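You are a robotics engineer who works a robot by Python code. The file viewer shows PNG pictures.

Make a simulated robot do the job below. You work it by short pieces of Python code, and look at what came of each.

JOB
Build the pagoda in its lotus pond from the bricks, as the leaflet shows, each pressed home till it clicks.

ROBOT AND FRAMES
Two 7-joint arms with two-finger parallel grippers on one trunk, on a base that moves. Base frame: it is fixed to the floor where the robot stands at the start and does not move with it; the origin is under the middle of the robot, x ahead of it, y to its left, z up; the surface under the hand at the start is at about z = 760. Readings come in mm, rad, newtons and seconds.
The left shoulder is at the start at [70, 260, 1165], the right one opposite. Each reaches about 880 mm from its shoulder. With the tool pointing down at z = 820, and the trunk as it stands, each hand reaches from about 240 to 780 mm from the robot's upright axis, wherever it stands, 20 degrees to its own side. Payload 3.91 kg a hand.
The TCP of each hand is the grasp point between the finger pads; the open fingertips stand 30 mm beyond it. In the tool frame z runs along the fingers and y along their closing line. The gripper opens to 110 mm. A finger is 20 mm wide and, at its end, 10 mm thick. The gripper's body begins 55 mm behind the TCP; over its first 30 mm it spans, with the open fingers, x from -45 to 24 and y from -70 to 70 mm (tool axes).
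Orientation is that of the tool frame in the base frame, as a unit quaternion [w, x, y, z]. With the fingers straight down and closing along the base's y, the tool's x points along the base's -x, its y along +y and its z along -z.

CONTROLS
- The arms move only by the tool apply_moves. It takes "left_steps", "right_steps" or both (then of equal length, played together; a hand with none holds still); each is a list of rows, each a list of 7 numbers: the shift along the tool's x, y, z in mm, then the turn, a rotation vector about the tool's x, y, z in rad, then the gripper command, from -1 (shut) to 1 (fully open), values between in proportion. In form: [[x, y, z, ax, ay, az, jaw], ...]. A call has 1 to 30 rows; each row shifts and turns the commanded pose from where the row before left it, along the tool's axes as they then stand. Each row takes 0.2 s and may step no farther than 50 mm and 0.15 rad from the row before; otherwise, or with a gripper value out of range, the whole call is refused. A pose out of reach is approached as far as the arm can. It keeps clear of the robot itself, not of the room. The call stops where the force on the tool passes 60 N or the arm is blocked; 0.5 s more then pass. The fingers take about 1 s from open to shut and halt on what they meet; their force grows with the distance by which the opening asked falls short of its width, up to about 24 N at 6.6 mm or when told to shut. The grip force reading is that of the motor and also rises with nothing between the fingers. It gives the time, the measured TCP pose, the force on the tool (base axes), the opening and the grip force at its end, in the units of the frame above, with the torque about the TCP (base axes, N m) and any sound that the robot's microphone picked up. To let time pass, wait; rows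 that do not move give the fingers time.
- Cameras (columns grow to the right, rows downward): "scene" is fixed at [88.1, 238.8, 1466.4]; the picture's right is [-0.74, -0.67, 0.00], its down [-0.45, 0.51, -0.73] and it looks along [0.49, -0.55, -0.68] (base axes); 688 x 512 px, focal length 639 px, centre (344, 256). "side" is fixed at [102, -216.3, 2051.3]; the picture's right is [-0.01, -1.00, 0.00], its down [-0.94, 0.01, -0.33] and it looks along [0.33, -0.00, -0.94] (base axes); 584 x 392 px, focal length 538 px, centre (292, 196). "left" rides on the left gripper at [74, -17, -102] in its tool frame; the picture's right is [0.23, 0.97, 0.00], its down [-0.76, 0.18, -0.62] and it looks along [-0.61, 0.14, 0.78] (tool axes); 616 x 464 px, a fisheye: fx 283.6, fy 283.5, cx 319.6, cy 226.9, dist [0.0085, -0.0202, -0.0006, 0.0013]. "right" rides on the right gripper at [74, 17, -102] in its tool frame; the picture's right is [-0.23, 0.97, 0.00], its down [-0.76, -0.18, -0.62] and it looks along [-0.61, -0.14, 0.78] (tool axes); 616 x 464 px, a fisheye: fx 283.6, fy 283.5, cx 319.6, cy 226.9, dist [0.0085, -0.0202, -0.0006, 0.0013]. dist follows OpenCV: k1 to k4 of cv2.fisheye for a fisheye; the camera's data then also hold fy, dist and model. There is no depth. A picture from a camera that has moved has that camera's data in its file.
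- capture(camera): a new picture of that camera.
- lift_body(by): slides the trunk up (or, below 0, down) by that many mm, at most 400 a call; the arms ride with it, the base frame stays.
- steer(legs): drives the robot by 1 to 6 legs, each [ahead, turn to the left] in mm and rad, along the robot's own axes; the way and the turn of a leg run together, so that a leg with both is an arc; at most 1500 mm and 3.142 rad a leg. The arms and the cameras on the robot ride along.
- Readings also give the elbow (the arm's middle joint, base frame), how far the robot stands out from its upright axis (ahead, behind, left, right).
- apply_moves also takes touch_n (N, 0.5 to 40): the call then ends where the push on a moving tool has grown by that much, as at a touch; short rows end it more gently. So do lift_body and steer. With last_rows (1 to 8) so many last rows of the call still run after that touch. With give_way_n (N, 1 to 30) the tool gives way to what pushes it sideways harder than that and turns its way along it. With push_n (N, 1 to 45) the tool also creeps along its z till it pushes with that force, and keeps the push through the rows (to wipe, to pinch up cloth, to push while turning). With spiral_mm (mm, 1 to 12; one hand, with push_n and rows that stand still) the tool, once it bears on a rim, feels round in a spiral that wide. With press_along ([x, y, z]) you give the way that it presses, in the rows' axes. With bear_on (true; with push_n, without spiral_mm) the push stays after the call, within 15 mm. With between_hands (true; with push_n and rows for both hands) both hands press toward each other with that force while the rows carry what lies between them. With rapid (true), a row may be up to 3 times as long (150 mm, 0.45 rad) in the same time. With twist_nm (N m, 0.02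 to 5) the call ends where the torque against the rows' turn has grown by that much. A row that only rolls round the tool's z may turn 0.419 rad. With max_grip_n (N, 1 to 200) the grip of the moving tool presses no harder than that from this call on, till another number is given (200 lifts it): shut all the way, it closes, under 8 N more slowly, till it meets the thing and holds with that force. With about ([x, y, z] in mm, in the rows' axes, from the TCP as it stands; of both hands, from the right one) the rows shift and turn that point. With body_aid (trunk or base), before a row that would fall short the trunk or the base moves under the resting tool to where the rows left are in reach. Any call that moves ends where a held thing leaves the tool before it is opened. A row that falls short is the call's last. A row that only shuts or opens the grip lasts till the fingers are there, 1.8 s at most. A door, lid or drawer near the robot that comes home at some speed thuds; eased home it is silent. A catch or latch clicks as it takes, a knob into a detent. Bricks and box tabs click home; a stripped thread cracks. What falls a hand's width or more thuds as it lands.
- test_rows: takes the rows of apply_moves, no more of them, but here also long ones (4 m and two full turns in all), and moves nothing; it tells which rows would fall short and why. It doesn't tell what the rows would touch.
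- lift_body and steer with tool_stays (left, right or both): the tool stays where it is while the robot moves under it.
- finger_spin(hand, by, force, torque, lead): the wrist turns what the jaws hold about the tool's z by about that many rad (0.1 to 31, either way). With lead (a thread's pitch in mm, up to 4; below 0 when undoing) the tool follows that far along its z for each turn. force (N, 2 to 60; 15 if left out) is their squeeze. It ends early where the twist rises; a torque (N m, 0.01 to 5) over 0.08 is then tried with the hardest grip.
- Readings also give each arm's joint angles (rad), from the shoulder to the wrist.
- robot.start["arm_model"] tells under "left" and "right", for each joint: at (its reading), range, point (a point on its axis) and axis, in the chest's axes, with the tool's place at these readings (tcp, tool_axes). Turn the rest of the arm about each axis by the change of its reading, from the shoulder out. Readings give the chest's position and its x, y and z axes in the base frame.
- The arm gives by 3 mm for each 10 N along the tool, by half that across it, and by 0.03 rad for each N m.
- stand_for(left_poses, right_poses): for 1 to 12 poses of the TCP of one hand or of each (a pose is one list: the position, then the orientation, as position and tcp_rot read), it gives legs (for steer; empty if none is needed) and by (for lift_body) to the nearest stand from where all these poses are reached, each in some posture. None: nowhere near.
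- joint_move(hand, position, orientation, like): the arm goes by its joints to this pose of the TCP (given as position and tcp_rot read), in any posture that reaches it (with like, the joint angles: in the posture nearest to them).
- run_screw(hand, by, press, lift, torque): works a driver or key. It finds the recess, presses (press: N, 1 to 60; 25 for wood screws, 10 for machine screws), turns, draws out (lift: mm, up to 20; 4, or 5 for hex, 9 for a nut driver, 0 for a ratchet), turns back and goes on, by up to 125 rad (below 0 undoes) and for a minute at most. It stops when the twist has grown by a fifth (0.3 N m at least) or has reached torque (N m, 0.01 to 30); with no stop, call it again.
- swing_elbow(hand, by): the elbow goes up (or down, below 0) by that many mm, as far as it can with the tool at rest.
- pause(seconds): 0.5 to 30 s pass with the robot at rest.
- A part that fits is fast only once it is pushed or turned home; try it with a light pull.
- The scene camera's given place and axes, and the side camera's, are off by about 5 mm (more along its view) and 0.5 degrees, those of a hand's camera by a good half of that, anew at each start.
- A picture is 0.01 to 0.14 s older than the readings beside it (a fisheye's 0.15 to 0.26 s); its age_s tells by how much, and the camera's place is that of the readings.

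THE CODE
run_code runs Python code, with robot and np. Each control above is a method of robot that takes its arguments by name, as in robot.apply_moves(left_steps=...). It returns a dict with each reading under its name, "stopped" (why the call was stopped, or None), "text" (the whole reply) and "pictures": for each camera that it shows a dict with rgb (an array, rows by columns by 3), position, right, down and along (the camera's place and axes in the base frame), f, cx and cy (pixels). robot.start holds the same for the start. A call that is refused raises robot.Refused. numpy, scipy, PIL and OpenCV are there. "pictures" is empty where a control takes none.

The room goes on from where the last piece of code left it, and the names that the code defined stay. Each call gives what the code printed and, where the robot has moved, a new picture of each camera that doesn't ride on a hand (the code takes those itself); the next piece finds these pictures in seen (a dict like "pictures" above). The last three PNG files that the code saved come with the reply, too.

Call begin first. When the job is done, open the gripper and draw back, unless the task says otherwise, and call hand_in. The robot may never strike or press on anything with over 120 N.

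Request:
begin()

```text
The code runs in /workdir/runs/start0.
t: 0.0
left_position: [563.0, 30.8, 1103.9]
left_tcp_rot: [-0.001, -0.001, 1.0, 0.001]
left_ft_force: [-1.1, -0.2, -0.2]
left_ft_torque: [-0.03, -0.01, 0.02]
left_opening: 110.0
left_grasp_force: 0.0
left_joint angles: [2.133, -0.051, -1.908, 1.194, -1.459, 0.653, 2.754]
left_elbow: [393.7, 214.5, 1355.3]
right_position: [418.4, -474.5, 1073.5]
right_tcp_rot: [-0.001, 0.001, 1.0, 0.0]
right_ft_force: [-0.7, -0.7, -0.4]
right_ft_torque: [-0.02, -0.01, 0.02]
right_opening: 110.1
right_grasp_force: 0.1
right_joint angles: [-0.333, 2.335, 0.23, 1.99, -1.061, 0.56, 2.361]
right_elbow: [185.9, -525.8, 1406.4]
trunk travel left (down, up): [-675.0, 265.0]
robot x, y, heading: [-2.1, 0.6, -0.002]
stands out: [614.0, 284.0, 323.0, 611.0]
chest position: [0.4, 0.4, 1165.1]
chest axes: [[1.0, 0.0, -0.0002], [0.0, 1.0, 0.0002], [0.0002, -0.0002, 1.0]]
at 0 s; pictures: scene, side
```

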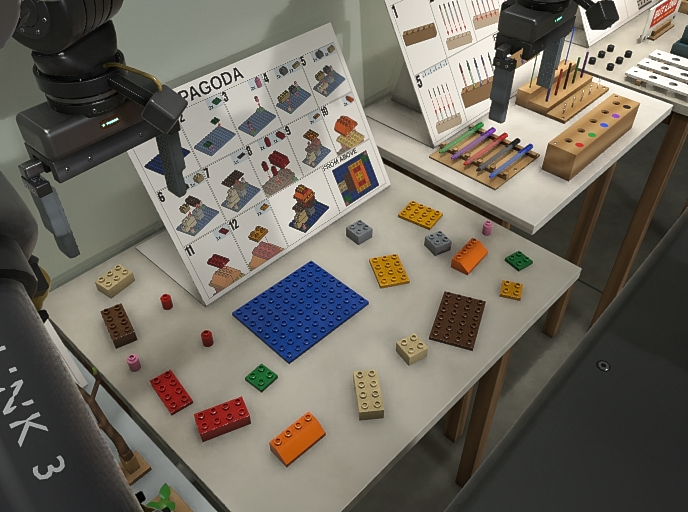

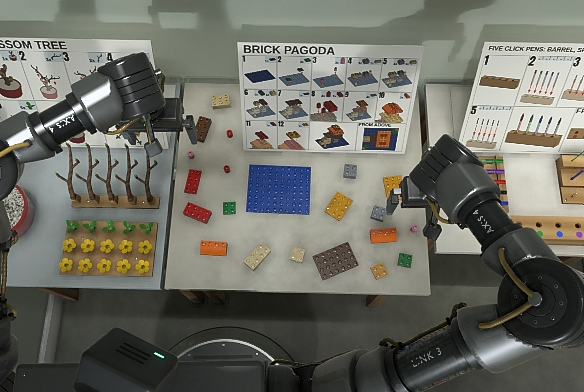

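```python
import os, json
print(os.getcwd())
s=robot.start
for k,v in s.items():
    if k not in('pictures','text'): print(k, v)
print(s['pictures'].keys())
from PIL import Image
import cv2
for c in ['left','right']:
    r=robot.capture(camera=c)
    print(r.keys())
    p=r['pictures'][c]
    print({k:v for k,v in p.items() if k!='rgb'})
    Image.fromarray(p['rgb']).save(f'{c}.png')
```

```text
/workdir/runs/start0
stopped None
t 0.0
left_position [563.0, 30.8, 1103.9]
left_tcp_rot [-0.001, -0.001, 1.0, 0.001]
left_ft_force [-1.1, -0.2, -0.2]
left_ft_torque [-0.03, -0.01, 0.02]
left_opening 110.0
left_grasp_force 0.0
left_joint angles [2.133, -0.051, -1.908, 1.194, -1.459, 0.653, 2.754]
left_elbow [393.7, 214.5, 1355.3]
right_position [418.4, -474.5, 1073.5]
right_tcp_rot [-0.001, 0.001, 1.0, 0.0]
right_ft_force [-0.7, -0.7, -0.4]
right_ft_torque [-0.02, -0.01, 0.02]
right_opening 110.1
right_grasp_force 0.1
right_joint angles [-0.333, 2.335, 0.23, 1.99, -1.061, 0.56, 2.361]
right_elbow [185.9, -525.8, 1406.4]
trunk travel left (down, up) [-675.0, 265.0]
robot x, y, heading [-2.1, 0.6, -0.002]
stands out [614.0, 284.0, 323.0, 611.0]
chest position [0.4, 0.4, 1165.1]
chest axes [[1.0, 0.0, -0.0002], [0.0, 1.0, 0.0002], [0.0002, -0.0002, 1.0]]
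arm_model {'left': {'at': [2.13332, -0.05114, -1.90799, 1.19328, -1.45997, 0.65328, 2.7543], 'range': [[-1.15192, 2.96706], [-0.40143, 2.56563], [-2.56563, 2.56563], [0.03491, 2.51327], [-1.46608, 1.46608], [-2.00713, 2.00713], [-3.00197, 3.00197]], 'point': [[69.8, 188.0, 0.0], [69.8, 260.4, 0.0], [165.7, 254.6, 60.5], [393.7, 211.8, 192.1], [518.0, 13.5, 190.7], [561.6, 31.2, 129.1], [561.7, 31.2, 74.1]], 'axis': [[0.0, -1.0, 0.0002], [-0.5334, 0.0002, 0.8458], [-0.8447, 0.0511, -0.5328], [0.5177, 0.3303, -0.7892], [-0.7352, -0.3, -0.6078], [-0.3776, 0.926, -0.0003], [-0.0002, 0.0003, 1.0]], 'slides': [False, False, False, False, False, False, False], 'tcp': [561.7, 31.2, -60.9], 'tool_axes': [[-1.0, 0.0001, -0.0002], [0.0001, 1.0, -0.0003], [0.0002, -0.0003, -1.0]]}, 'right': {'at': [-0.33249, 2.3349, 0.23021, 1.98915, -1.06029, 0.56043, 2.36195], 'range': [[-1.15192, 2.96706], [-0.40143, 2.56563], [-2.56563, 2.56563], [0.03491, 2.51327], [-1.46608, 1.46608], [-2.00713, 2.00713], [-3.00197, 3.00197]], 'point': [[69.8, -187.5, 0.1], [69.8, -259.9, 0.1], [95.4, -341.9, 74.4], [185.4, -528.2, 242.6], [389.4, -445.1, 163.1], [418.7, -474.1, 97.5], [418.7, -474.1, 42.5]], 'axis': [[0.0, -1.0, 0.0002], [-0.9453, 0.0001, 0.3263], [0.2257, -0.7219, 0.6541], [0.0137, 0.6737, 0.7388], [0.602, -0.5955, 0.5319], [0.7033, 0.7109, 0.0], [0.0003, -0.0002, -1.0]], 'slides': [False, False, False, False, False, False, False], 'tcp': [418.8, -474.2, -92.5], 'tool_axes': [[-1.0, 0.0003, -0.0003], [0.0003, 1.0, -0.0002], [0.0003, -0.0002, -1.0]]}}
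dict_keys(['scene', 'right', 'left', 'side'])
dict_keys(['stopped', 'text', 'taken', 'pictures'])
{'position': array([ 487.8,   14.1, 1205.7]), 'right': array([-0.2272,  0.9739,  0.0011]), 'down': array([0.762 , 0.1771, 0.6229]), 'along': array([ 0.6064,  0.1424, -0.7822]), 'f': 283.6, 'cx': 319.6, 'cy': 226.9, 'fy': 283.5, 'dist': array([ 0.0085, -0.0202, -0.0006,  0.0013]), 'model': 'fisheye', 'age_s': 0.241}
dict_keys(['stopped', 'text', 'taken', 'pictures'])
{'position': array([ 346.6, -456.3, 1173.5]), 'right': array([0.2289, 0.9735, 0.0024]), 'down': array([ 0.7617, -0.1807,  0.6223]), 'along': array([ 0.6062, -0.1407, -0.7828]), 'f': 283.6, 'cx': 319.6, 'cy': 226.9, 'fy': 283.5, 'dist': array([ 0.0085, -0.0202, -0.0006,  0.0013]), 'model': 'fisheye', 'age_s': 0.181}
at 0 s; pictures: left.png, right.png
```

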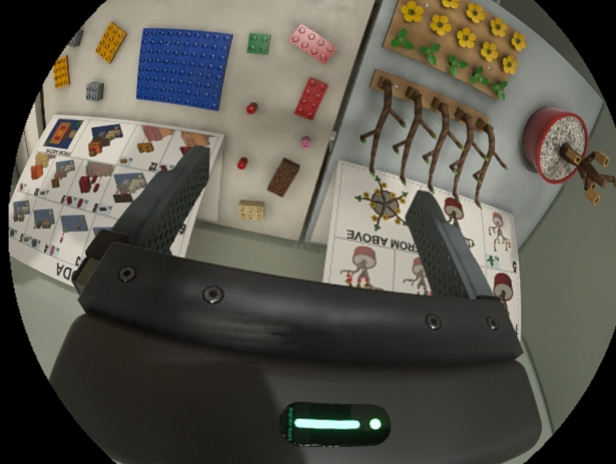

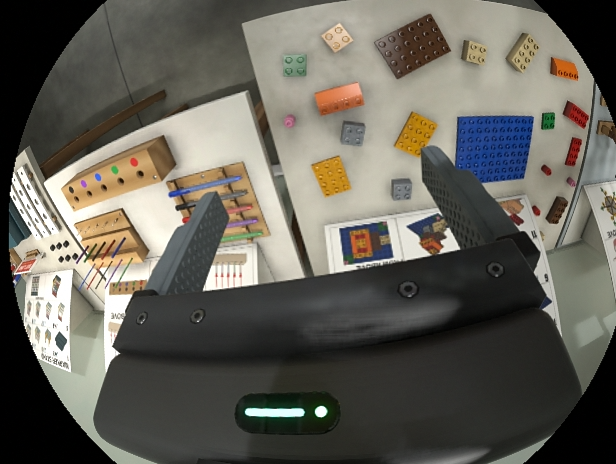

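```python
from scipy.spatial.transform import Rotation as Rot
def up(rgb, box, s, name):
    x0,y0,x1,y1=box
    im=Image.fromarray(rgb).crop(box).resize((int((x1-x0)*s),int((y1-y0)*s)),Image.LANCZOS)
    im.save(name)
S0=s['pictures']['scene']; D0=s['pictures']['side']
up(S0['rgb'],(120,10,400,310),4,'a.png')
up(D0['rgb'],(165,30,440,300),4,'b.png')
up(S0['rgb'],(80,180,560,480),2.5,'c.png')
```

```text
at 0 s; pictures: a.png, b.png, c.png
```

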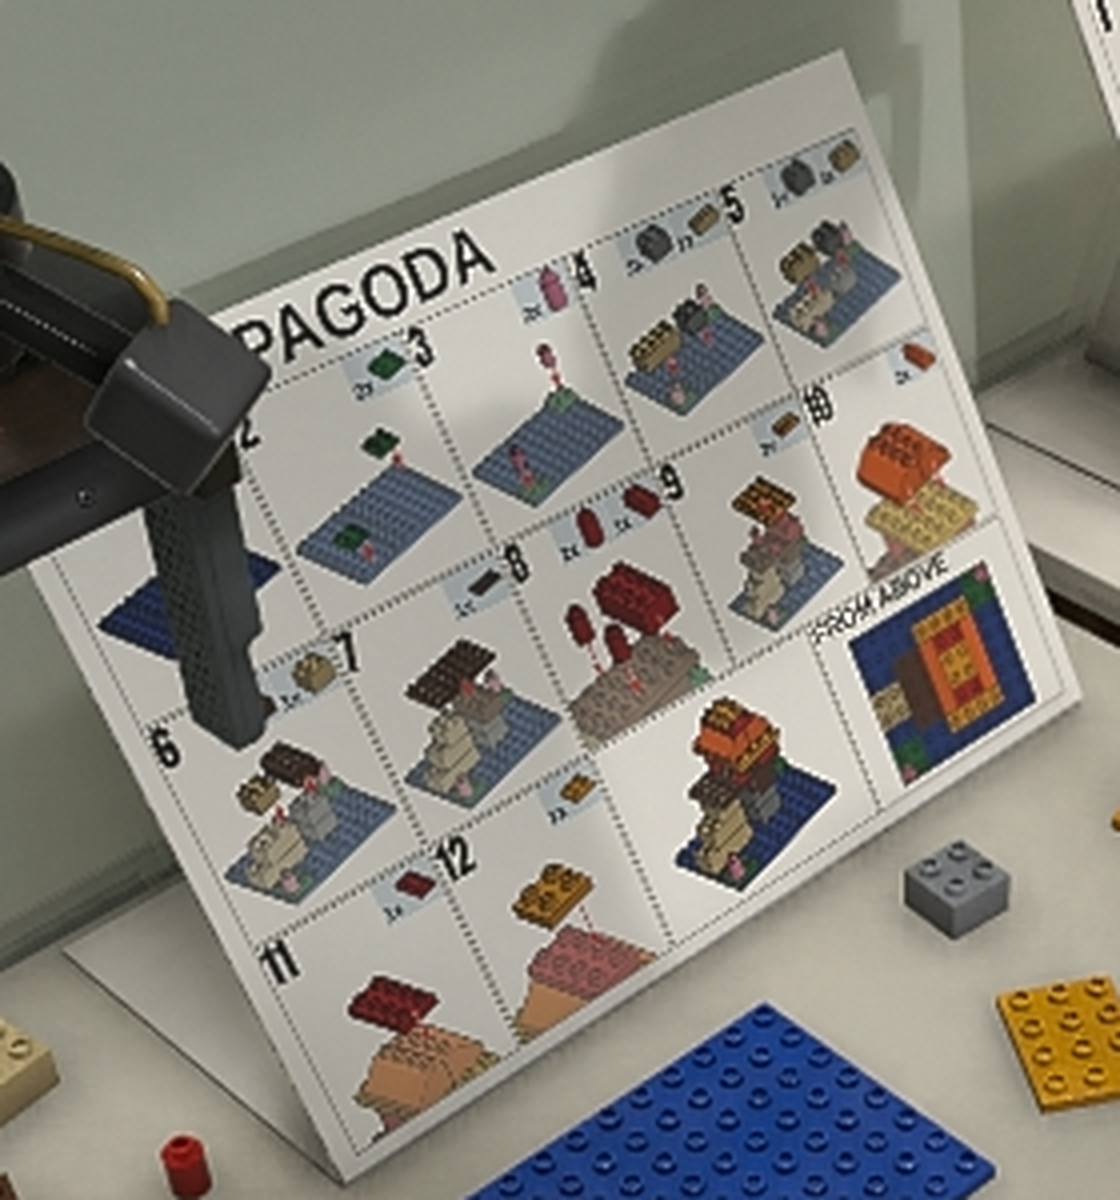

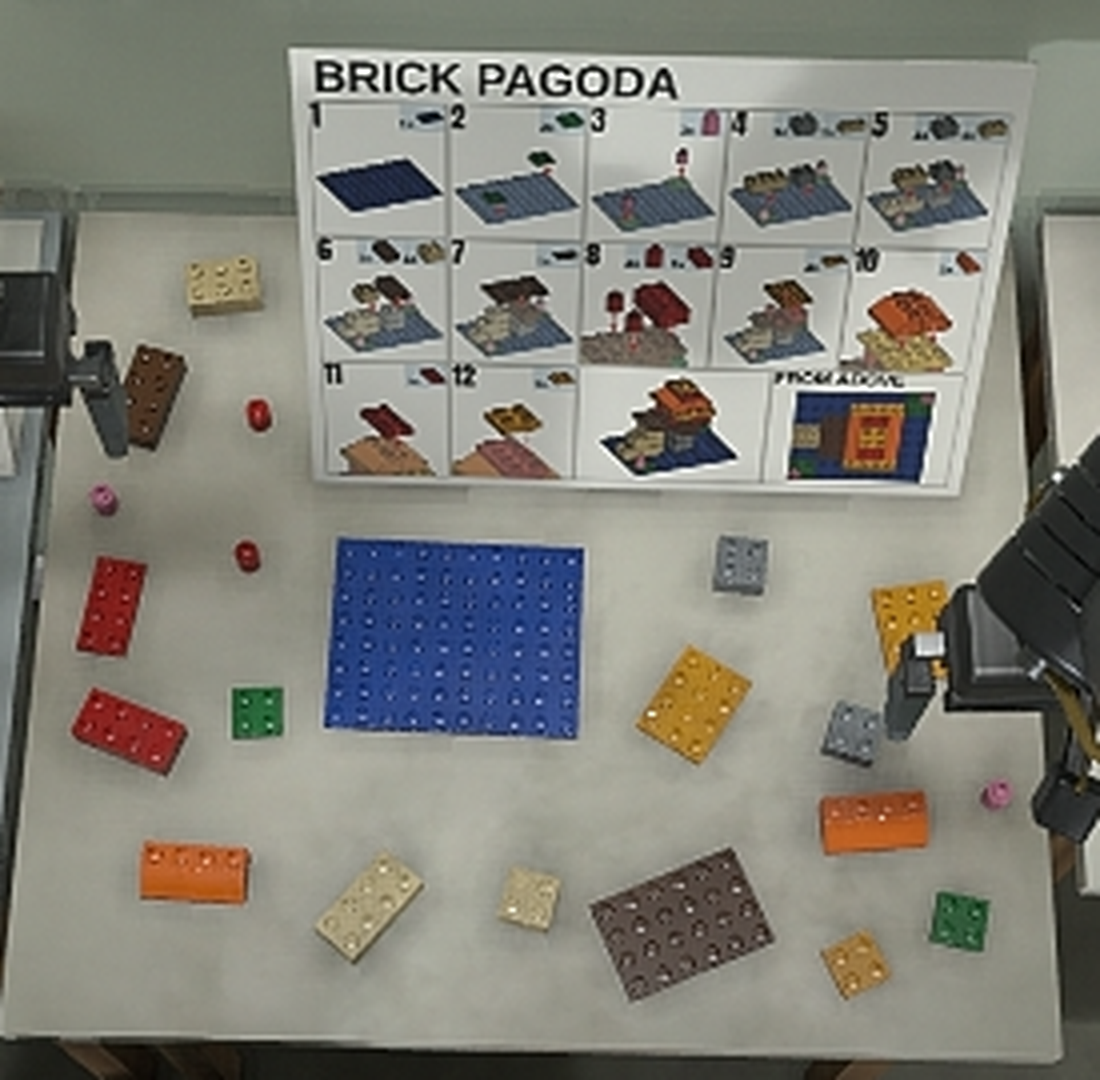

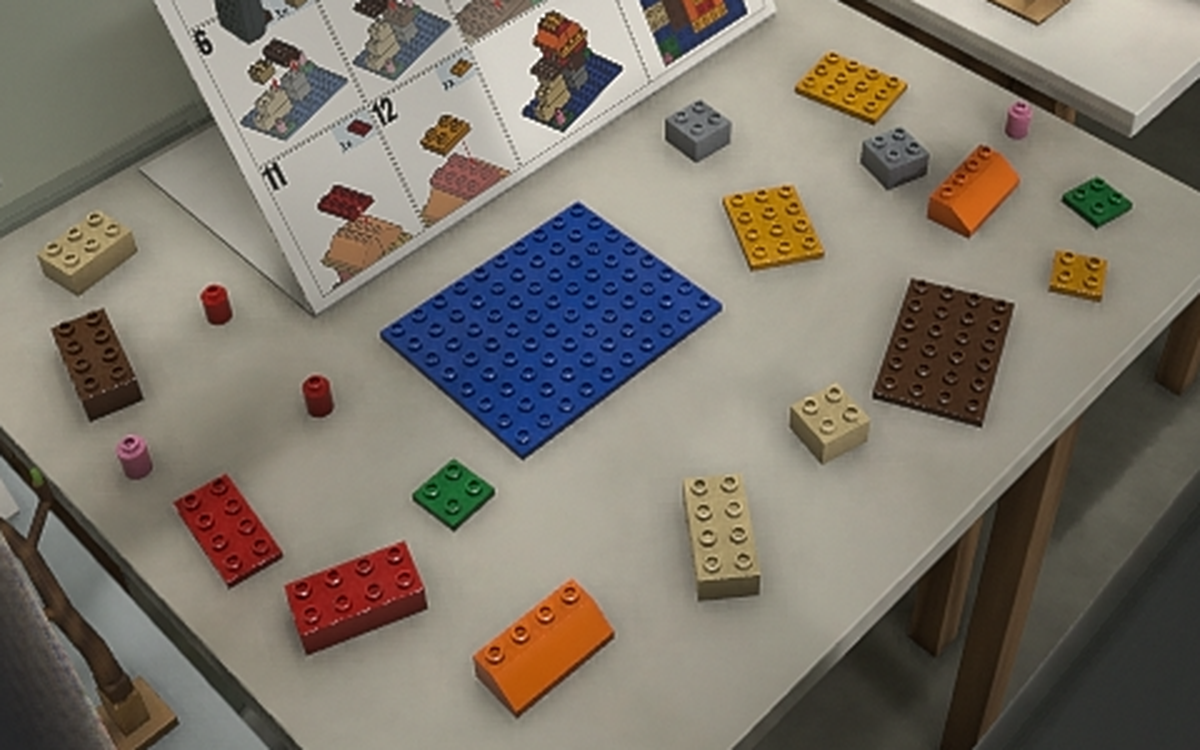

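```python
def ray(p,u,v):
    u=np.asarray(u,float);v=np.asarray(v,float)
    x=(u-p['cx'])/p['f']; y=(v-p['cy'])/p.get('fy',p['f'])
    if p.get('model')=='fisheye':
        td=np.hypot(x,y); th=td.copy(); k=p['dist']
        for _ in range(12):
            t2=th*th
            f=th*(1+k[0]*t2+k[1]*t2**2+k[2]*t2**3+k[3]*t2**4)-td
            df=1+3*k[0]*t2+5*k[1]*t2**2+7*k[2]*t2**3+9*k[3]*t2**4
            th=th-f/df
        sc=np.sin(th)/np.maximum(td,1e-9)
        d=np.stack([x*sc,y*sc,np.cos(th)],-1)
    else:
        d=np.stack([x,y,np.ones_like(x)],-1); d/=np.linalg.norm(d,axis=-1,keepdims=True)
    M=np.array([p['right'],p['down'],p['along']],float)
    return d@M
def onz(p,u,v,z):
    d=ray(p,u,v); o=np.array(p['position'],float)
    return o+d*((z-o[2])/d[...,2])[...,None]
def proj(p,P):
    P=np.asarray(P,float)
    M=np.array([p['right'],p['down'],p['along']],float)
    c=(P-np.array(p['position'],float))@M.T
    if p.get('model')=='fisheye':
        r=np.hypot(c[...,0],c[...,1]); th=np.arctan2(r,c[...,2]); k=p['dist']; t2=th*th
        td=th*(1+k[0]*t2+k[1]*t2**2+k[2]*t2**3+k[3]*t2**4)
        sc=td/np.maximum(r,1e-9)
        return np.stack([p['cx']+p['f']*c[...,0]*sc,p['cy']+p['fy']*c[...,1]*sc],-1)
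    return np.stack([p['cx']+p['f']*c[...,0]/c[...,2],p['cy']+p['f']*c[...,1]/c[...,2]],-1)
def tri(obs):
    A=np.zeros((3,3));b=np.zeros(3)
    for p,u,v in obs:
        d=ray(p,u,v); Q=np.eye(3)-np.outer(d,d); A+=Q;b+=Q@np.array(p['position'])
    return np.linalg.solve(A,b)
print({k:v for k,v in S0.items() if k!='rgb'}); print({k:v for k,v in D0.items() if k!='rgb'})
def c_(x,y): return (S0,80+x/2.5-.5,180+y/2.5-.5)
def b_(x,y): return (D0,165+x/4-.5,30+y/4-.5)
def a_(x,y): return (S0,120+x/4-.5,10+y/4-.5)
for n,o in dict(FL=[c_(381,332),b_(338,538)],FR=[c_(578,201),b_(584,548)],NR=[c_(722,305),b_(578,738)],NL=[c_(522,455),b_(325,726)],
   LBL=[a_(345,1182),b_(316,484)],LBR=[a_(1080,705),b_(960,495)],LTR=[a_(840,50),b_(1033,65)]).items():
    print(n,tri(o).round(1), onz(*o[0],763).round(1), onz(*o[1],763).round(1))
def ortho(p,x0,x1,y0,y1,z,res):
    # picture: up = +x, right = -y
    xs=x1-(np.arange(int((x1-x0)*res))+.5)/res; ys=y1-(np.arange(int((y1-y0)*res))+.5)/res
    X,Y=np.meshgrid(xs,ys,indexing='ij')
    uv=proj(p,np.stack([X,Y,np.full_like(X,z)],-1)).astype(np.float32)
    return cv2.remap(p['rgb'],uv[...,0],uv[...,1],cv2.INTER_CUBIC)
def grid(im,x0,x1,y0,y1,res,st=50):
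    im=im.copy()
    for x in np.arange(np.ceil(x0/st)*st,x1,st):
        r=int((x1-x)*res); cv2.line(im,(0,r),(im.shape[1],r),(0,255,255),1); cv2.putText(im,f'{x:.0f}',(2,r-2),0,.45,(0,0,0),1)
    for y in np.arange(np.ceil(y0/st)*st,y1,st):
        c=int((y1-y)*res); cv2.line(im,(c,0),(c,im.shape[0]),(0,255,255),1); cv2.putText(im,f'{y:.0f}',(c+2,12),0,.45,(0,0,0),1)
    return im
B=(280,880,-600,150)
Image.fromarray(grid(ortho(D0,*B,770,1.6),*B,1.6)).save('a.png')
Image.fromarray(grid(ortho(S0,*B,770,1.6),*B,1.6)).save('b.png')
```

```text
{'position': array([  88.1,  238.8, 1466.4]), 'right': array([-0.7441, -0.6681,  0.    ]), 'down': array([-0.4544,  0.5061, -0.7331]), 'along': array([ 0.4897, -0.5455, -0.6802]), 'f': 638.7, 'cx': 344.0, 'cy': 256.0, 'age_s': 0.122}
{'position': array([ 102. , -216.3, 2051.3]), 'right': array([-0.01  , -0.9999,  0.    ]), 'down': array([-0.9446,  0.0095, -0.328 ]), 'along': array([ 0.328 , -0.0033, -0.9447]), 'f': 538.5, 'cx': 292.0, 'cy': 196.0, 'age_s': 0.098}
FL [ 627.8 -114.   778.9] [ 636.1 -123.5  763. ] [ 638.  -110.5  763. ]
FR [ 619.9 -270.3  778.4] [ 628.2 -282.7  763. ] [ 629.4 -269.4  763. ]
NR [ 494.2 -263.5  777.7] [ 500.1 -274.9  763. ] [ 501.2 -262.9  763. ]
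NL [ 503.2 -107.2  777.7] [ 509.1 -115.5  763. ] [ 510.6 -104.4  763. ]
LBL [667.  -98.6 777.8] [ 676.4 -107.   763. ] [676.2 -95.5 763. ]
LBR [ 657.9 -514.9  769.3] [ 659.1 -522.3  763. ] [ 664.2 -514.9  763. ]
LTR [ 801.2 -514.6 1033.3] [1238.3 -984.3  763. ] [ 991.6 -591.9  763. ]
at 0 s; pictures: a.png, b.png
```

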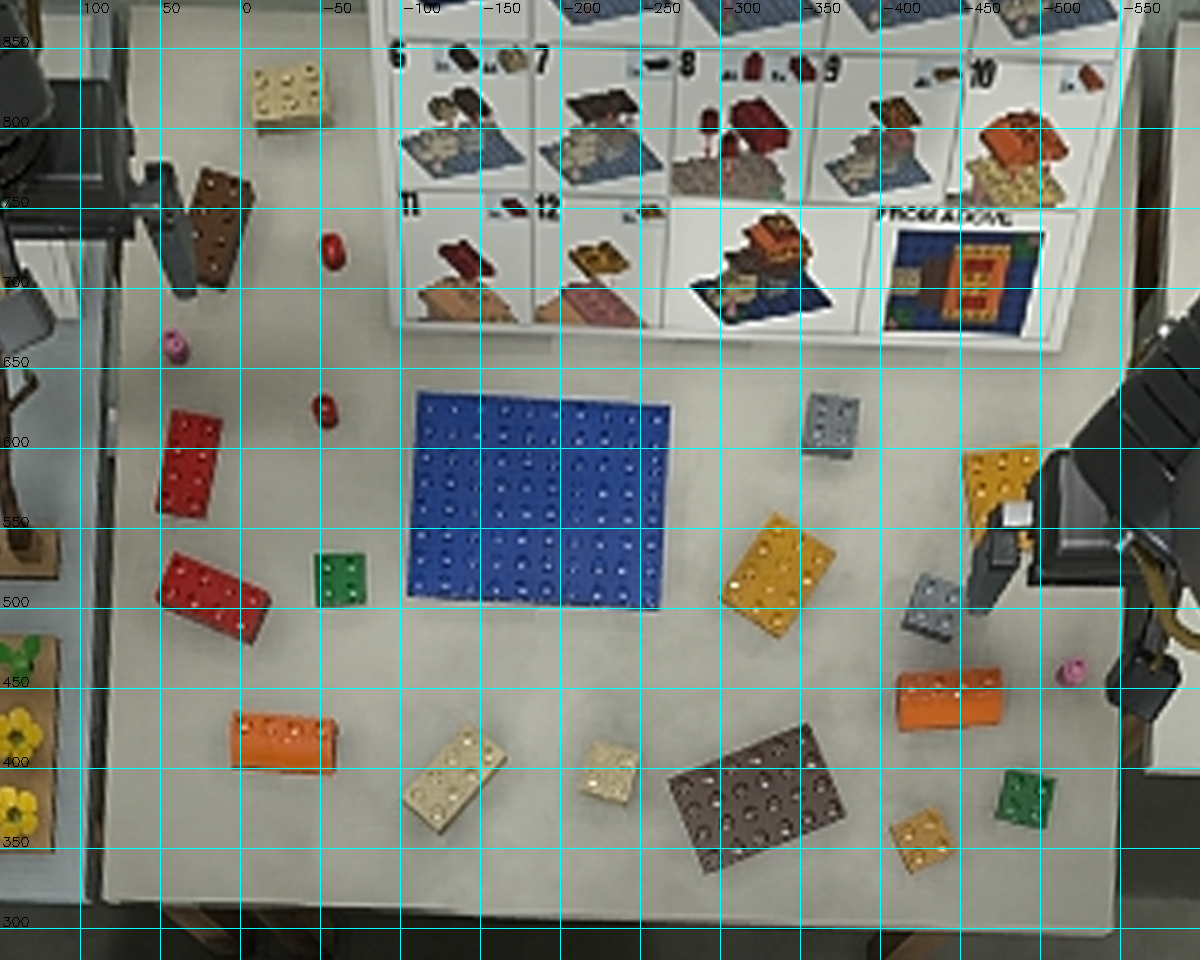

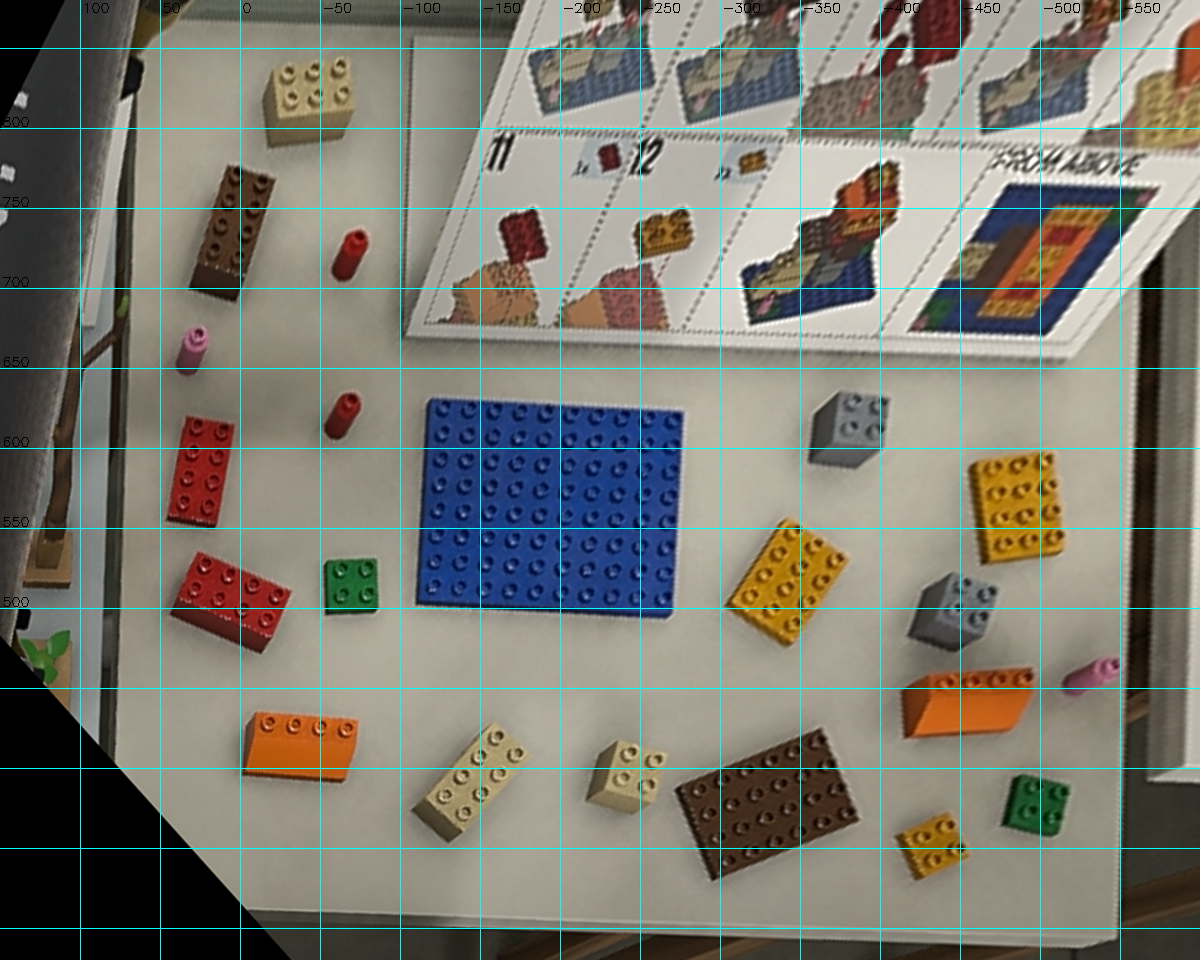

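```python
ST={}
def upd(r):
    for k,v in r.items():
        if k not in('pictures',): ST[k]=v
    return r
upd(s)
def q2R(q): return Rot.from_quat([q[1],q[2],q[3],q[0]]).as_matrix()
def R2q(R):
    q=Rot.from_matrix(R).as_quat(); return [float(q[3]),float(q[0]),float(q[1]),float(q[2])]
def pose(h): return np.array(ST[h+'_position'],float), q2R(ST[h+'_tcp_rot'])
RD=np.diag([-1.,1,-1])
def Rz(d): return Rot.from_euler('z',d,degrees=True).as_matrix()
def Ry(d): return Rot.from_euler('y',d,degrees=True).as_matrix()
def Rx(d): return Rot.from_euler('x',d,degrees=True).as_matrix()
def down(yaw): return Rz(yaw)@RD
JAW={'left':1.0,'right':1.0}
def jw(mm): return float(np.clip(mm/55-1,-1,1))
def mkrows(p0,R0,p1,R1,jaw,step=40,rstep=0.13,nmin=1):
    rv=Rot.from_matrix(R0.T@R1).as_rotvec(); d=np.array(p1,float)-p0
    n=int(max(nmin,np.ceil(np.linalg.norm(d)/step),np.ceil(np.linalg.norm(rv)/rstep)))
    rows=[];R=R0.copy()
    for i in range(n):
        rows.append([*map(float,R.T@d/n),*map(float,rv/n),float(jaw)])
        R=R@Rot.from_rotvec(rv/n).as_matrix()
    return rows
def brief(h,r=None):
    p,R=pose(h)
    e=Rot.from_matrix(R@RD.T).as_euler('xyz',degrees=True)
    print(h,'t',ST['t'],'p',p.round(1),'rpy',e.round(2),'F',ST[h+'_ft_force'],'T',ST[h+'_ft_torque'],'open',ST[h+'_opening'],'gf',ST[h+'_grasp_force'],'stop',ST.get('stopped'), {k:v for k,v in (r or {}).items() if 'sound' in k or 'heard' in k})
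def go(h,p1,R1=None,jaw=None,step=40,rstep=0.13,quiet=False,**kw):
    p0,R0=pose(h)
    if R1 is None: R1=R0
    if jaw is not None: JAW[h]=jaw
    rows=mkrows(p0,R0,p1,R1,JAW[h],step,rstep)
    for i in range(0,len(rows),30):
        r=upd(robot.apply_moves(**{h+'_steps':rows[i:i+30]},**kw))
        if r['stopped']: break
    if not quiet or r['stopped']: brief(h,r)
    return r
def test(h,wps):
    p0,R0=pose(h); rows=[]
    for p1,R1 in wps:
        rv=Rot.from_matrix(R0.T@R1).as_rotvec()
        rows.append([*map(float,R0.T@(np.array(p1,float)-p0)),*map(float,rv),JAW[h]]); p0=np.array(p1,float);R0=R1
    r=robot.test_rows(**{h+'_steps':rows}); print(r['text']); return r
def cap(c):
    return robot.capture(camera=c)['pictures'][c]
CAMO={'right':np.array([74,17,-102.]),'left':np.array([74,-17,-102.])}
# leaflet frame
LO=np.array([669.,-100,770]); LU=np.array([-0.025,-1,0]);LU/=np.linalg.norm(LU)
LV=np.array([143.,-3.6,264]);LV/=np.linalg.norm(LV); LN=np.cross(LU,LV); print(LN)
def lpose(h,u,v,dist,pitch=-35):
    R=Ry(pitch)@RD
    cam=LO+LU*u+LV*v+LN*dist
    p=cam-R@CAMO[h]
    return p,R
for pit in(-35,-45,-55):
  for v in (50,130,220):
    p,R=lpose('right',210,v,190,pit); tip=p+R@[0,0,30]
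    print(pit,v,p.round(0),tip.round(0),((tip-LO)@LN).round(0))
p,R=lpose('right',300,220,190,-45)
test('right',[(p,R)]);
```

```text
[-0.87895414  0.02197385  0.4763998 ]
-35 50 [ 640. -323.  863.] [ 657. -323.  839.] 39.0
-35 130 [ 678. -324.  934.] [ 695. -324.  909.] 39.0
-35 220 [ 721. -325. 1013.] [ 738. -325.  988.] 39.0
-45 50 [ 645. -323.  885.] [ 666. -323.  863.] 42.0
-45 130 [ 683. -324.  955.] [ 704. -324.  934.] 42.0
-45 220 [ 726. -325. 1034.] [ 747. -325. 1013.] 42.0
-55 50 [ 647. -323.  907.] [ 671. -323.  889.] 50.0
-55 130 [ 685. -324.  977.] [ 709. -324.  960.] 50.0
-55 220 [ 728. -325. 1056.] [ 752. -325. 1039.] 50.0
every row is in reach
at 0 s; pictures: scene, side
```

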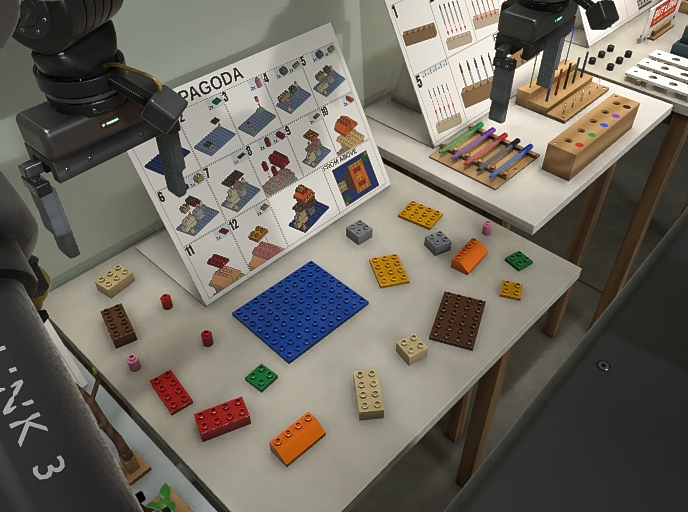

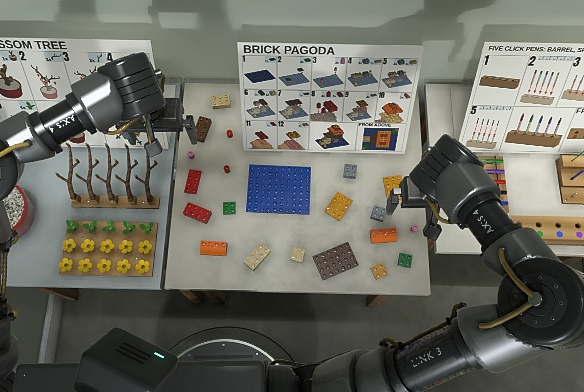

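```python
p,R=lpose('right',210,150,230,-35)
go('right',[520,-340,1040],R)
go('right',p,R)
LP=[cap('right')]
def lortho(p,u0,u1,v0,v1,res):
    us=u0+(np.arange(int((u1-u0)*res))+.5)/res; vs=v1-(np.arange(int((v1-v0)*res))+.5)/res
    V,U=np.meshgrid(vs,us,indexing='ij')
    uv=proj(p,LO+U[...,None]*LU+V[...,None]*LV).astype(np.float32)
    return cv2.remap(p['rgb'],uv[...,0],uv[...,1],cv2.INTER_LANCZOS4)
Image.fromarray(LP[0]['rgb']).save('a.png')
Image.fromarray(lortho(LP[0],-20,440,-20,320,3)).save('b.png')
```

```text
right t 1.6 p [ 521.2 -340.2 1039.3] rpy [  0.22 -34.91   0.05] F [-0.7, -0.7, -0.1] T [-0.01, 0.0, -0.01] open 110.1 gf 0.0 stop None {}
right t 2.8 p [ 653.  -326.5  968.4] rpy [ -0.13 -35.17   0.4 ] F [-0.1, 0.4, 0.3] T [0.02, -0.04, -0.01] open 110.1 gf 0.1 stop None {}
at 3 s; pictures: scene, side, a.png, b.png
```

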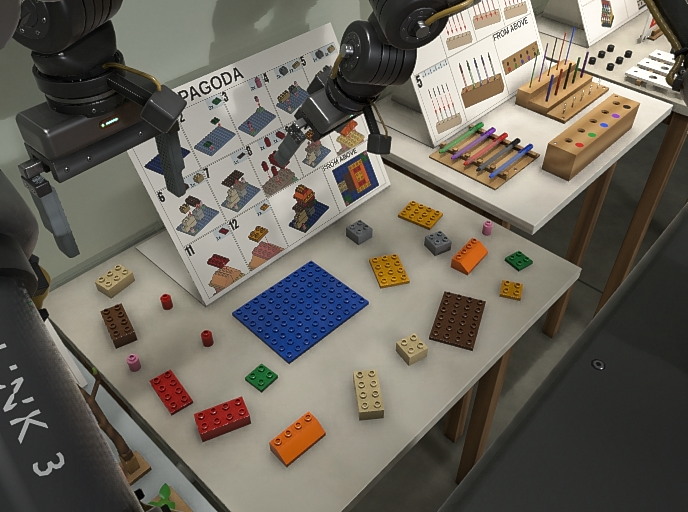

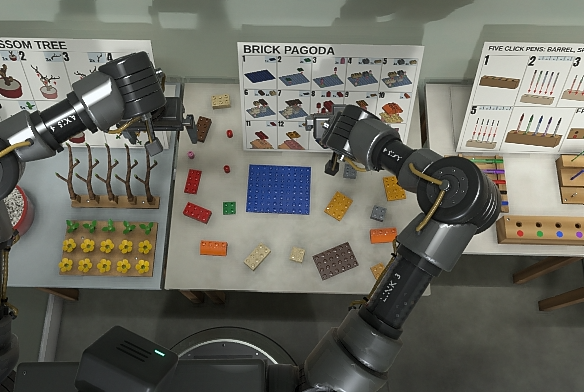

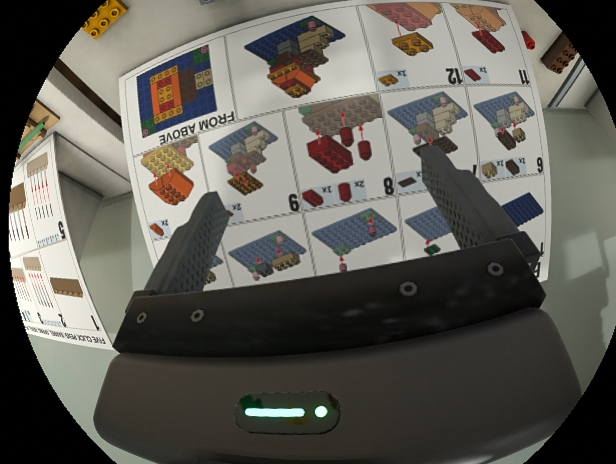

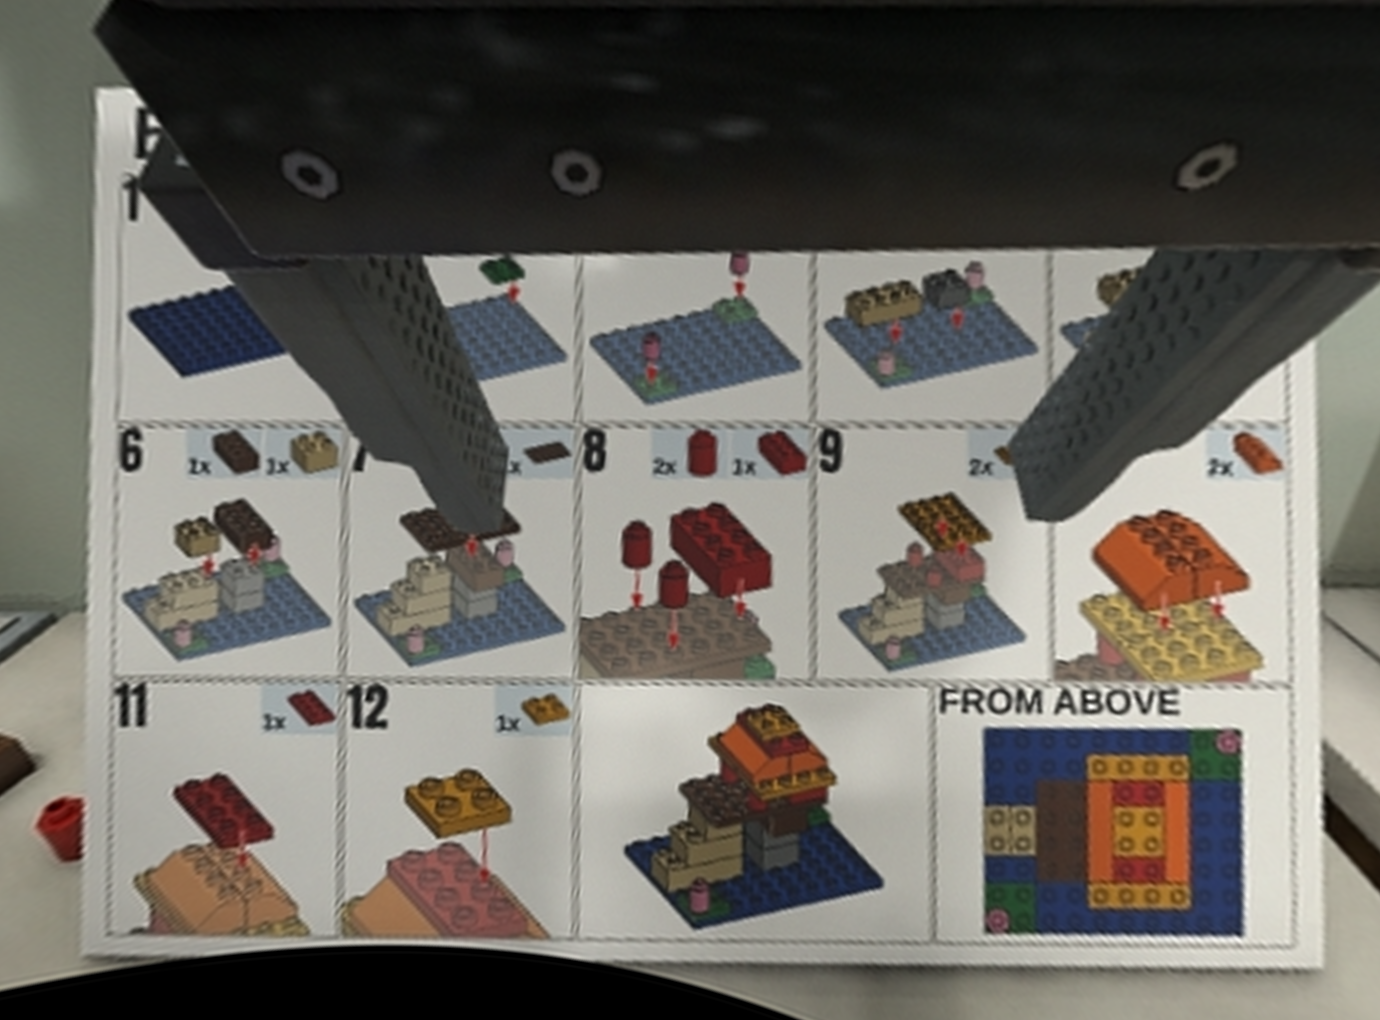

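```python
PAN={}
def panel(n,u,v,dist=176):
    p,R=lpose('right',u,v,dist,-35)
    r=go('right',p,R,quiet=True,step=30)
    robot.pause(seconds=0.5)
    PAN[n]=cap('right')
for n,u,v in [(8,205,135),(6,100,135),(2,130,222),(4,283,222),(5,355,222),(9,283,135),(10,355,135),(14,350,55),(13,240,55),(12,100,55)]:
    panel(n,u,v)
brief('right')
def pv(n,u,v,w=44,h=46,res=8): return lortho(PAN[n],u-w,u+w,v-h,v+h,res)
Image.fromarray(np.hstack([pv(2,135,222),pv(2,211,222)])).save('a.png')
Image.fromarray(np.hstack([pv(4,289,222),pv(5,367,222)])).save('b.png')
Image.fromarray(np.hstack([pv(6,55,135),pv(6,133,135)])).save('c.png')
```

```text
right t 17.2 p [ 654.5 -383.   862.1] rpy [ -0.17 -35.17   0.53] F [-0.3, 0.4, 0.0] T [-0.04, 0.02, 0.03] open 110.1 gf 0.2 stop None {}
at 18 s; pictures: scene, side, a.png, b.png, c.png
```

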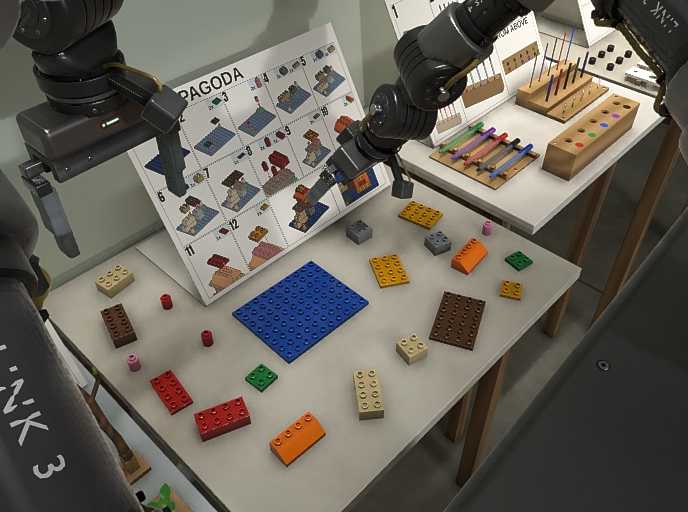

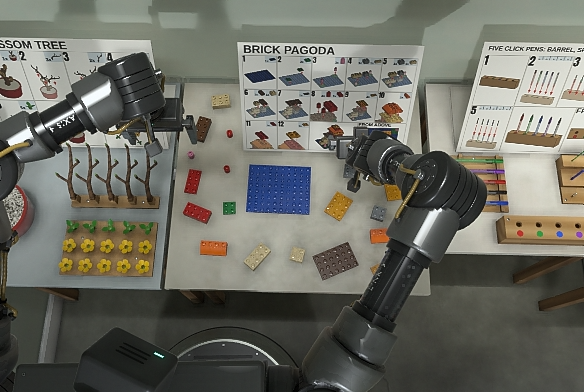

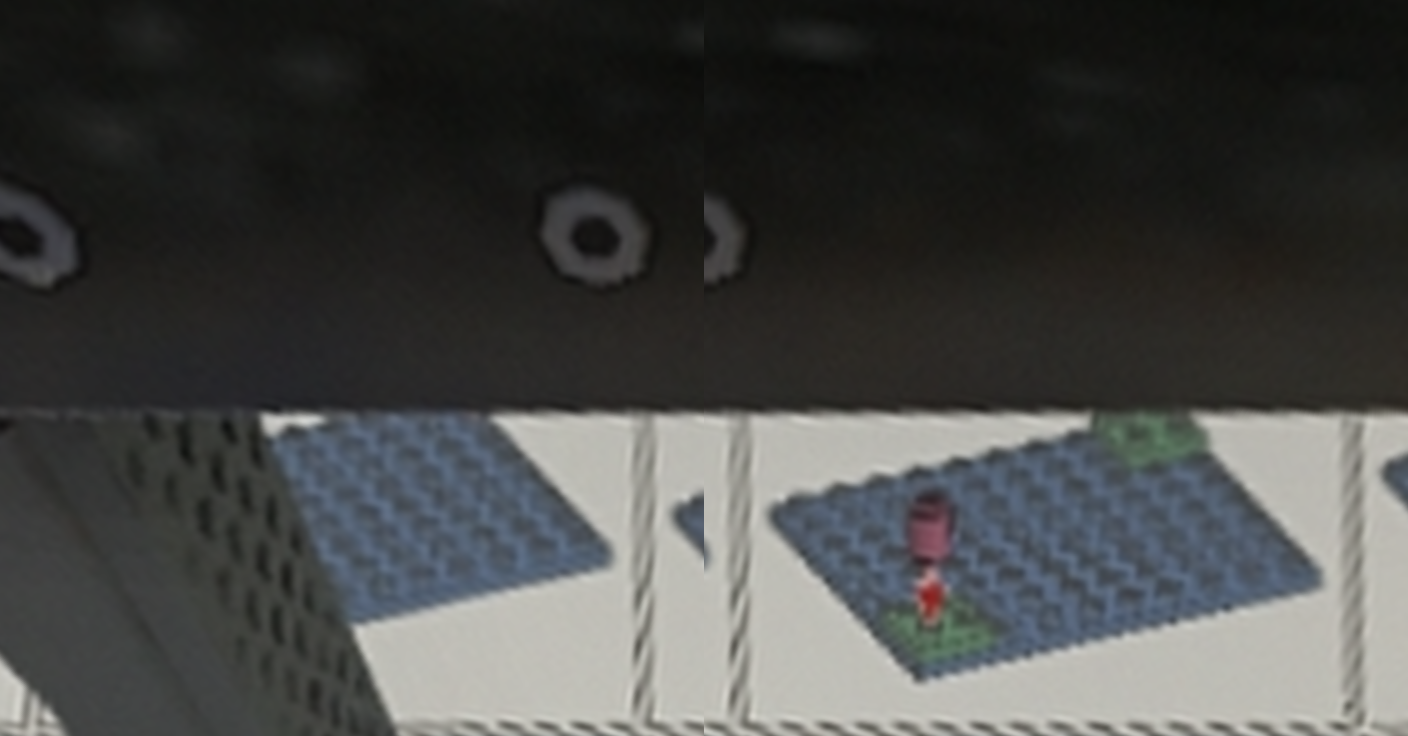

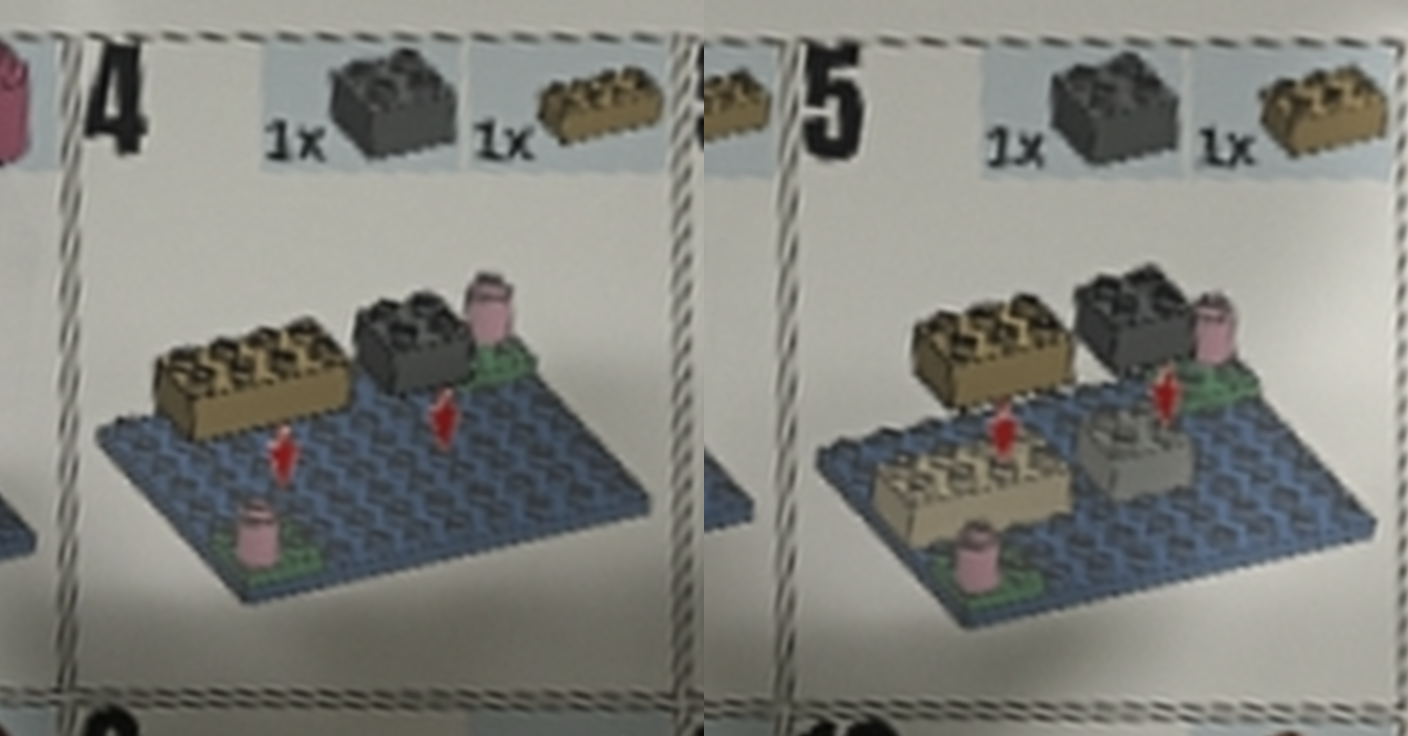

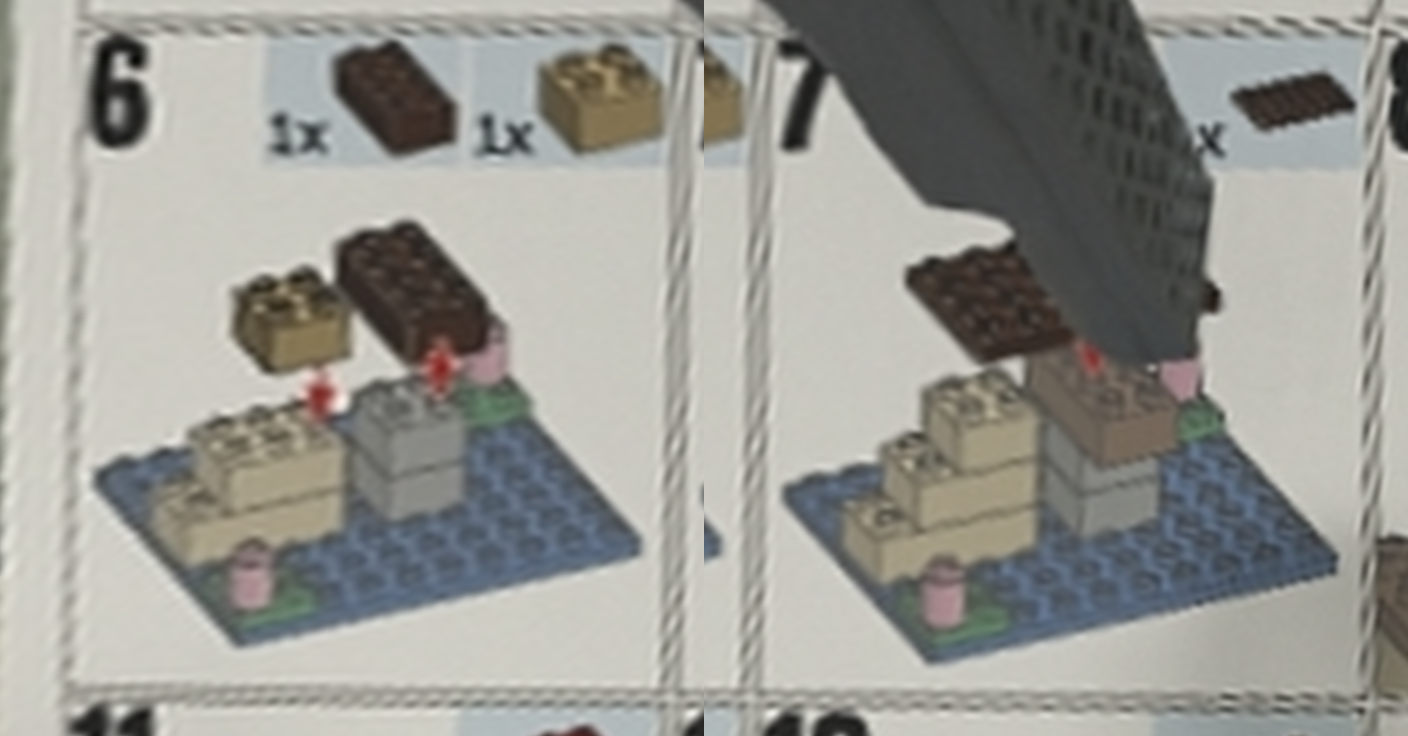

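```python
Image.fromarray(np.hstack([pv(8,211,135),pv(9,289,135)])).save('a.png')
Image.fromarray(np.hstack([pv(10,367,135),pv(14,352,52,w=55)])).save('b.png')
Image.fromarray(np.hstack([pv(13,232,52,w=55,res=10)])).save('c.png')
```

```text
at 18 s; pictures: a.png, b.png, c.png
```

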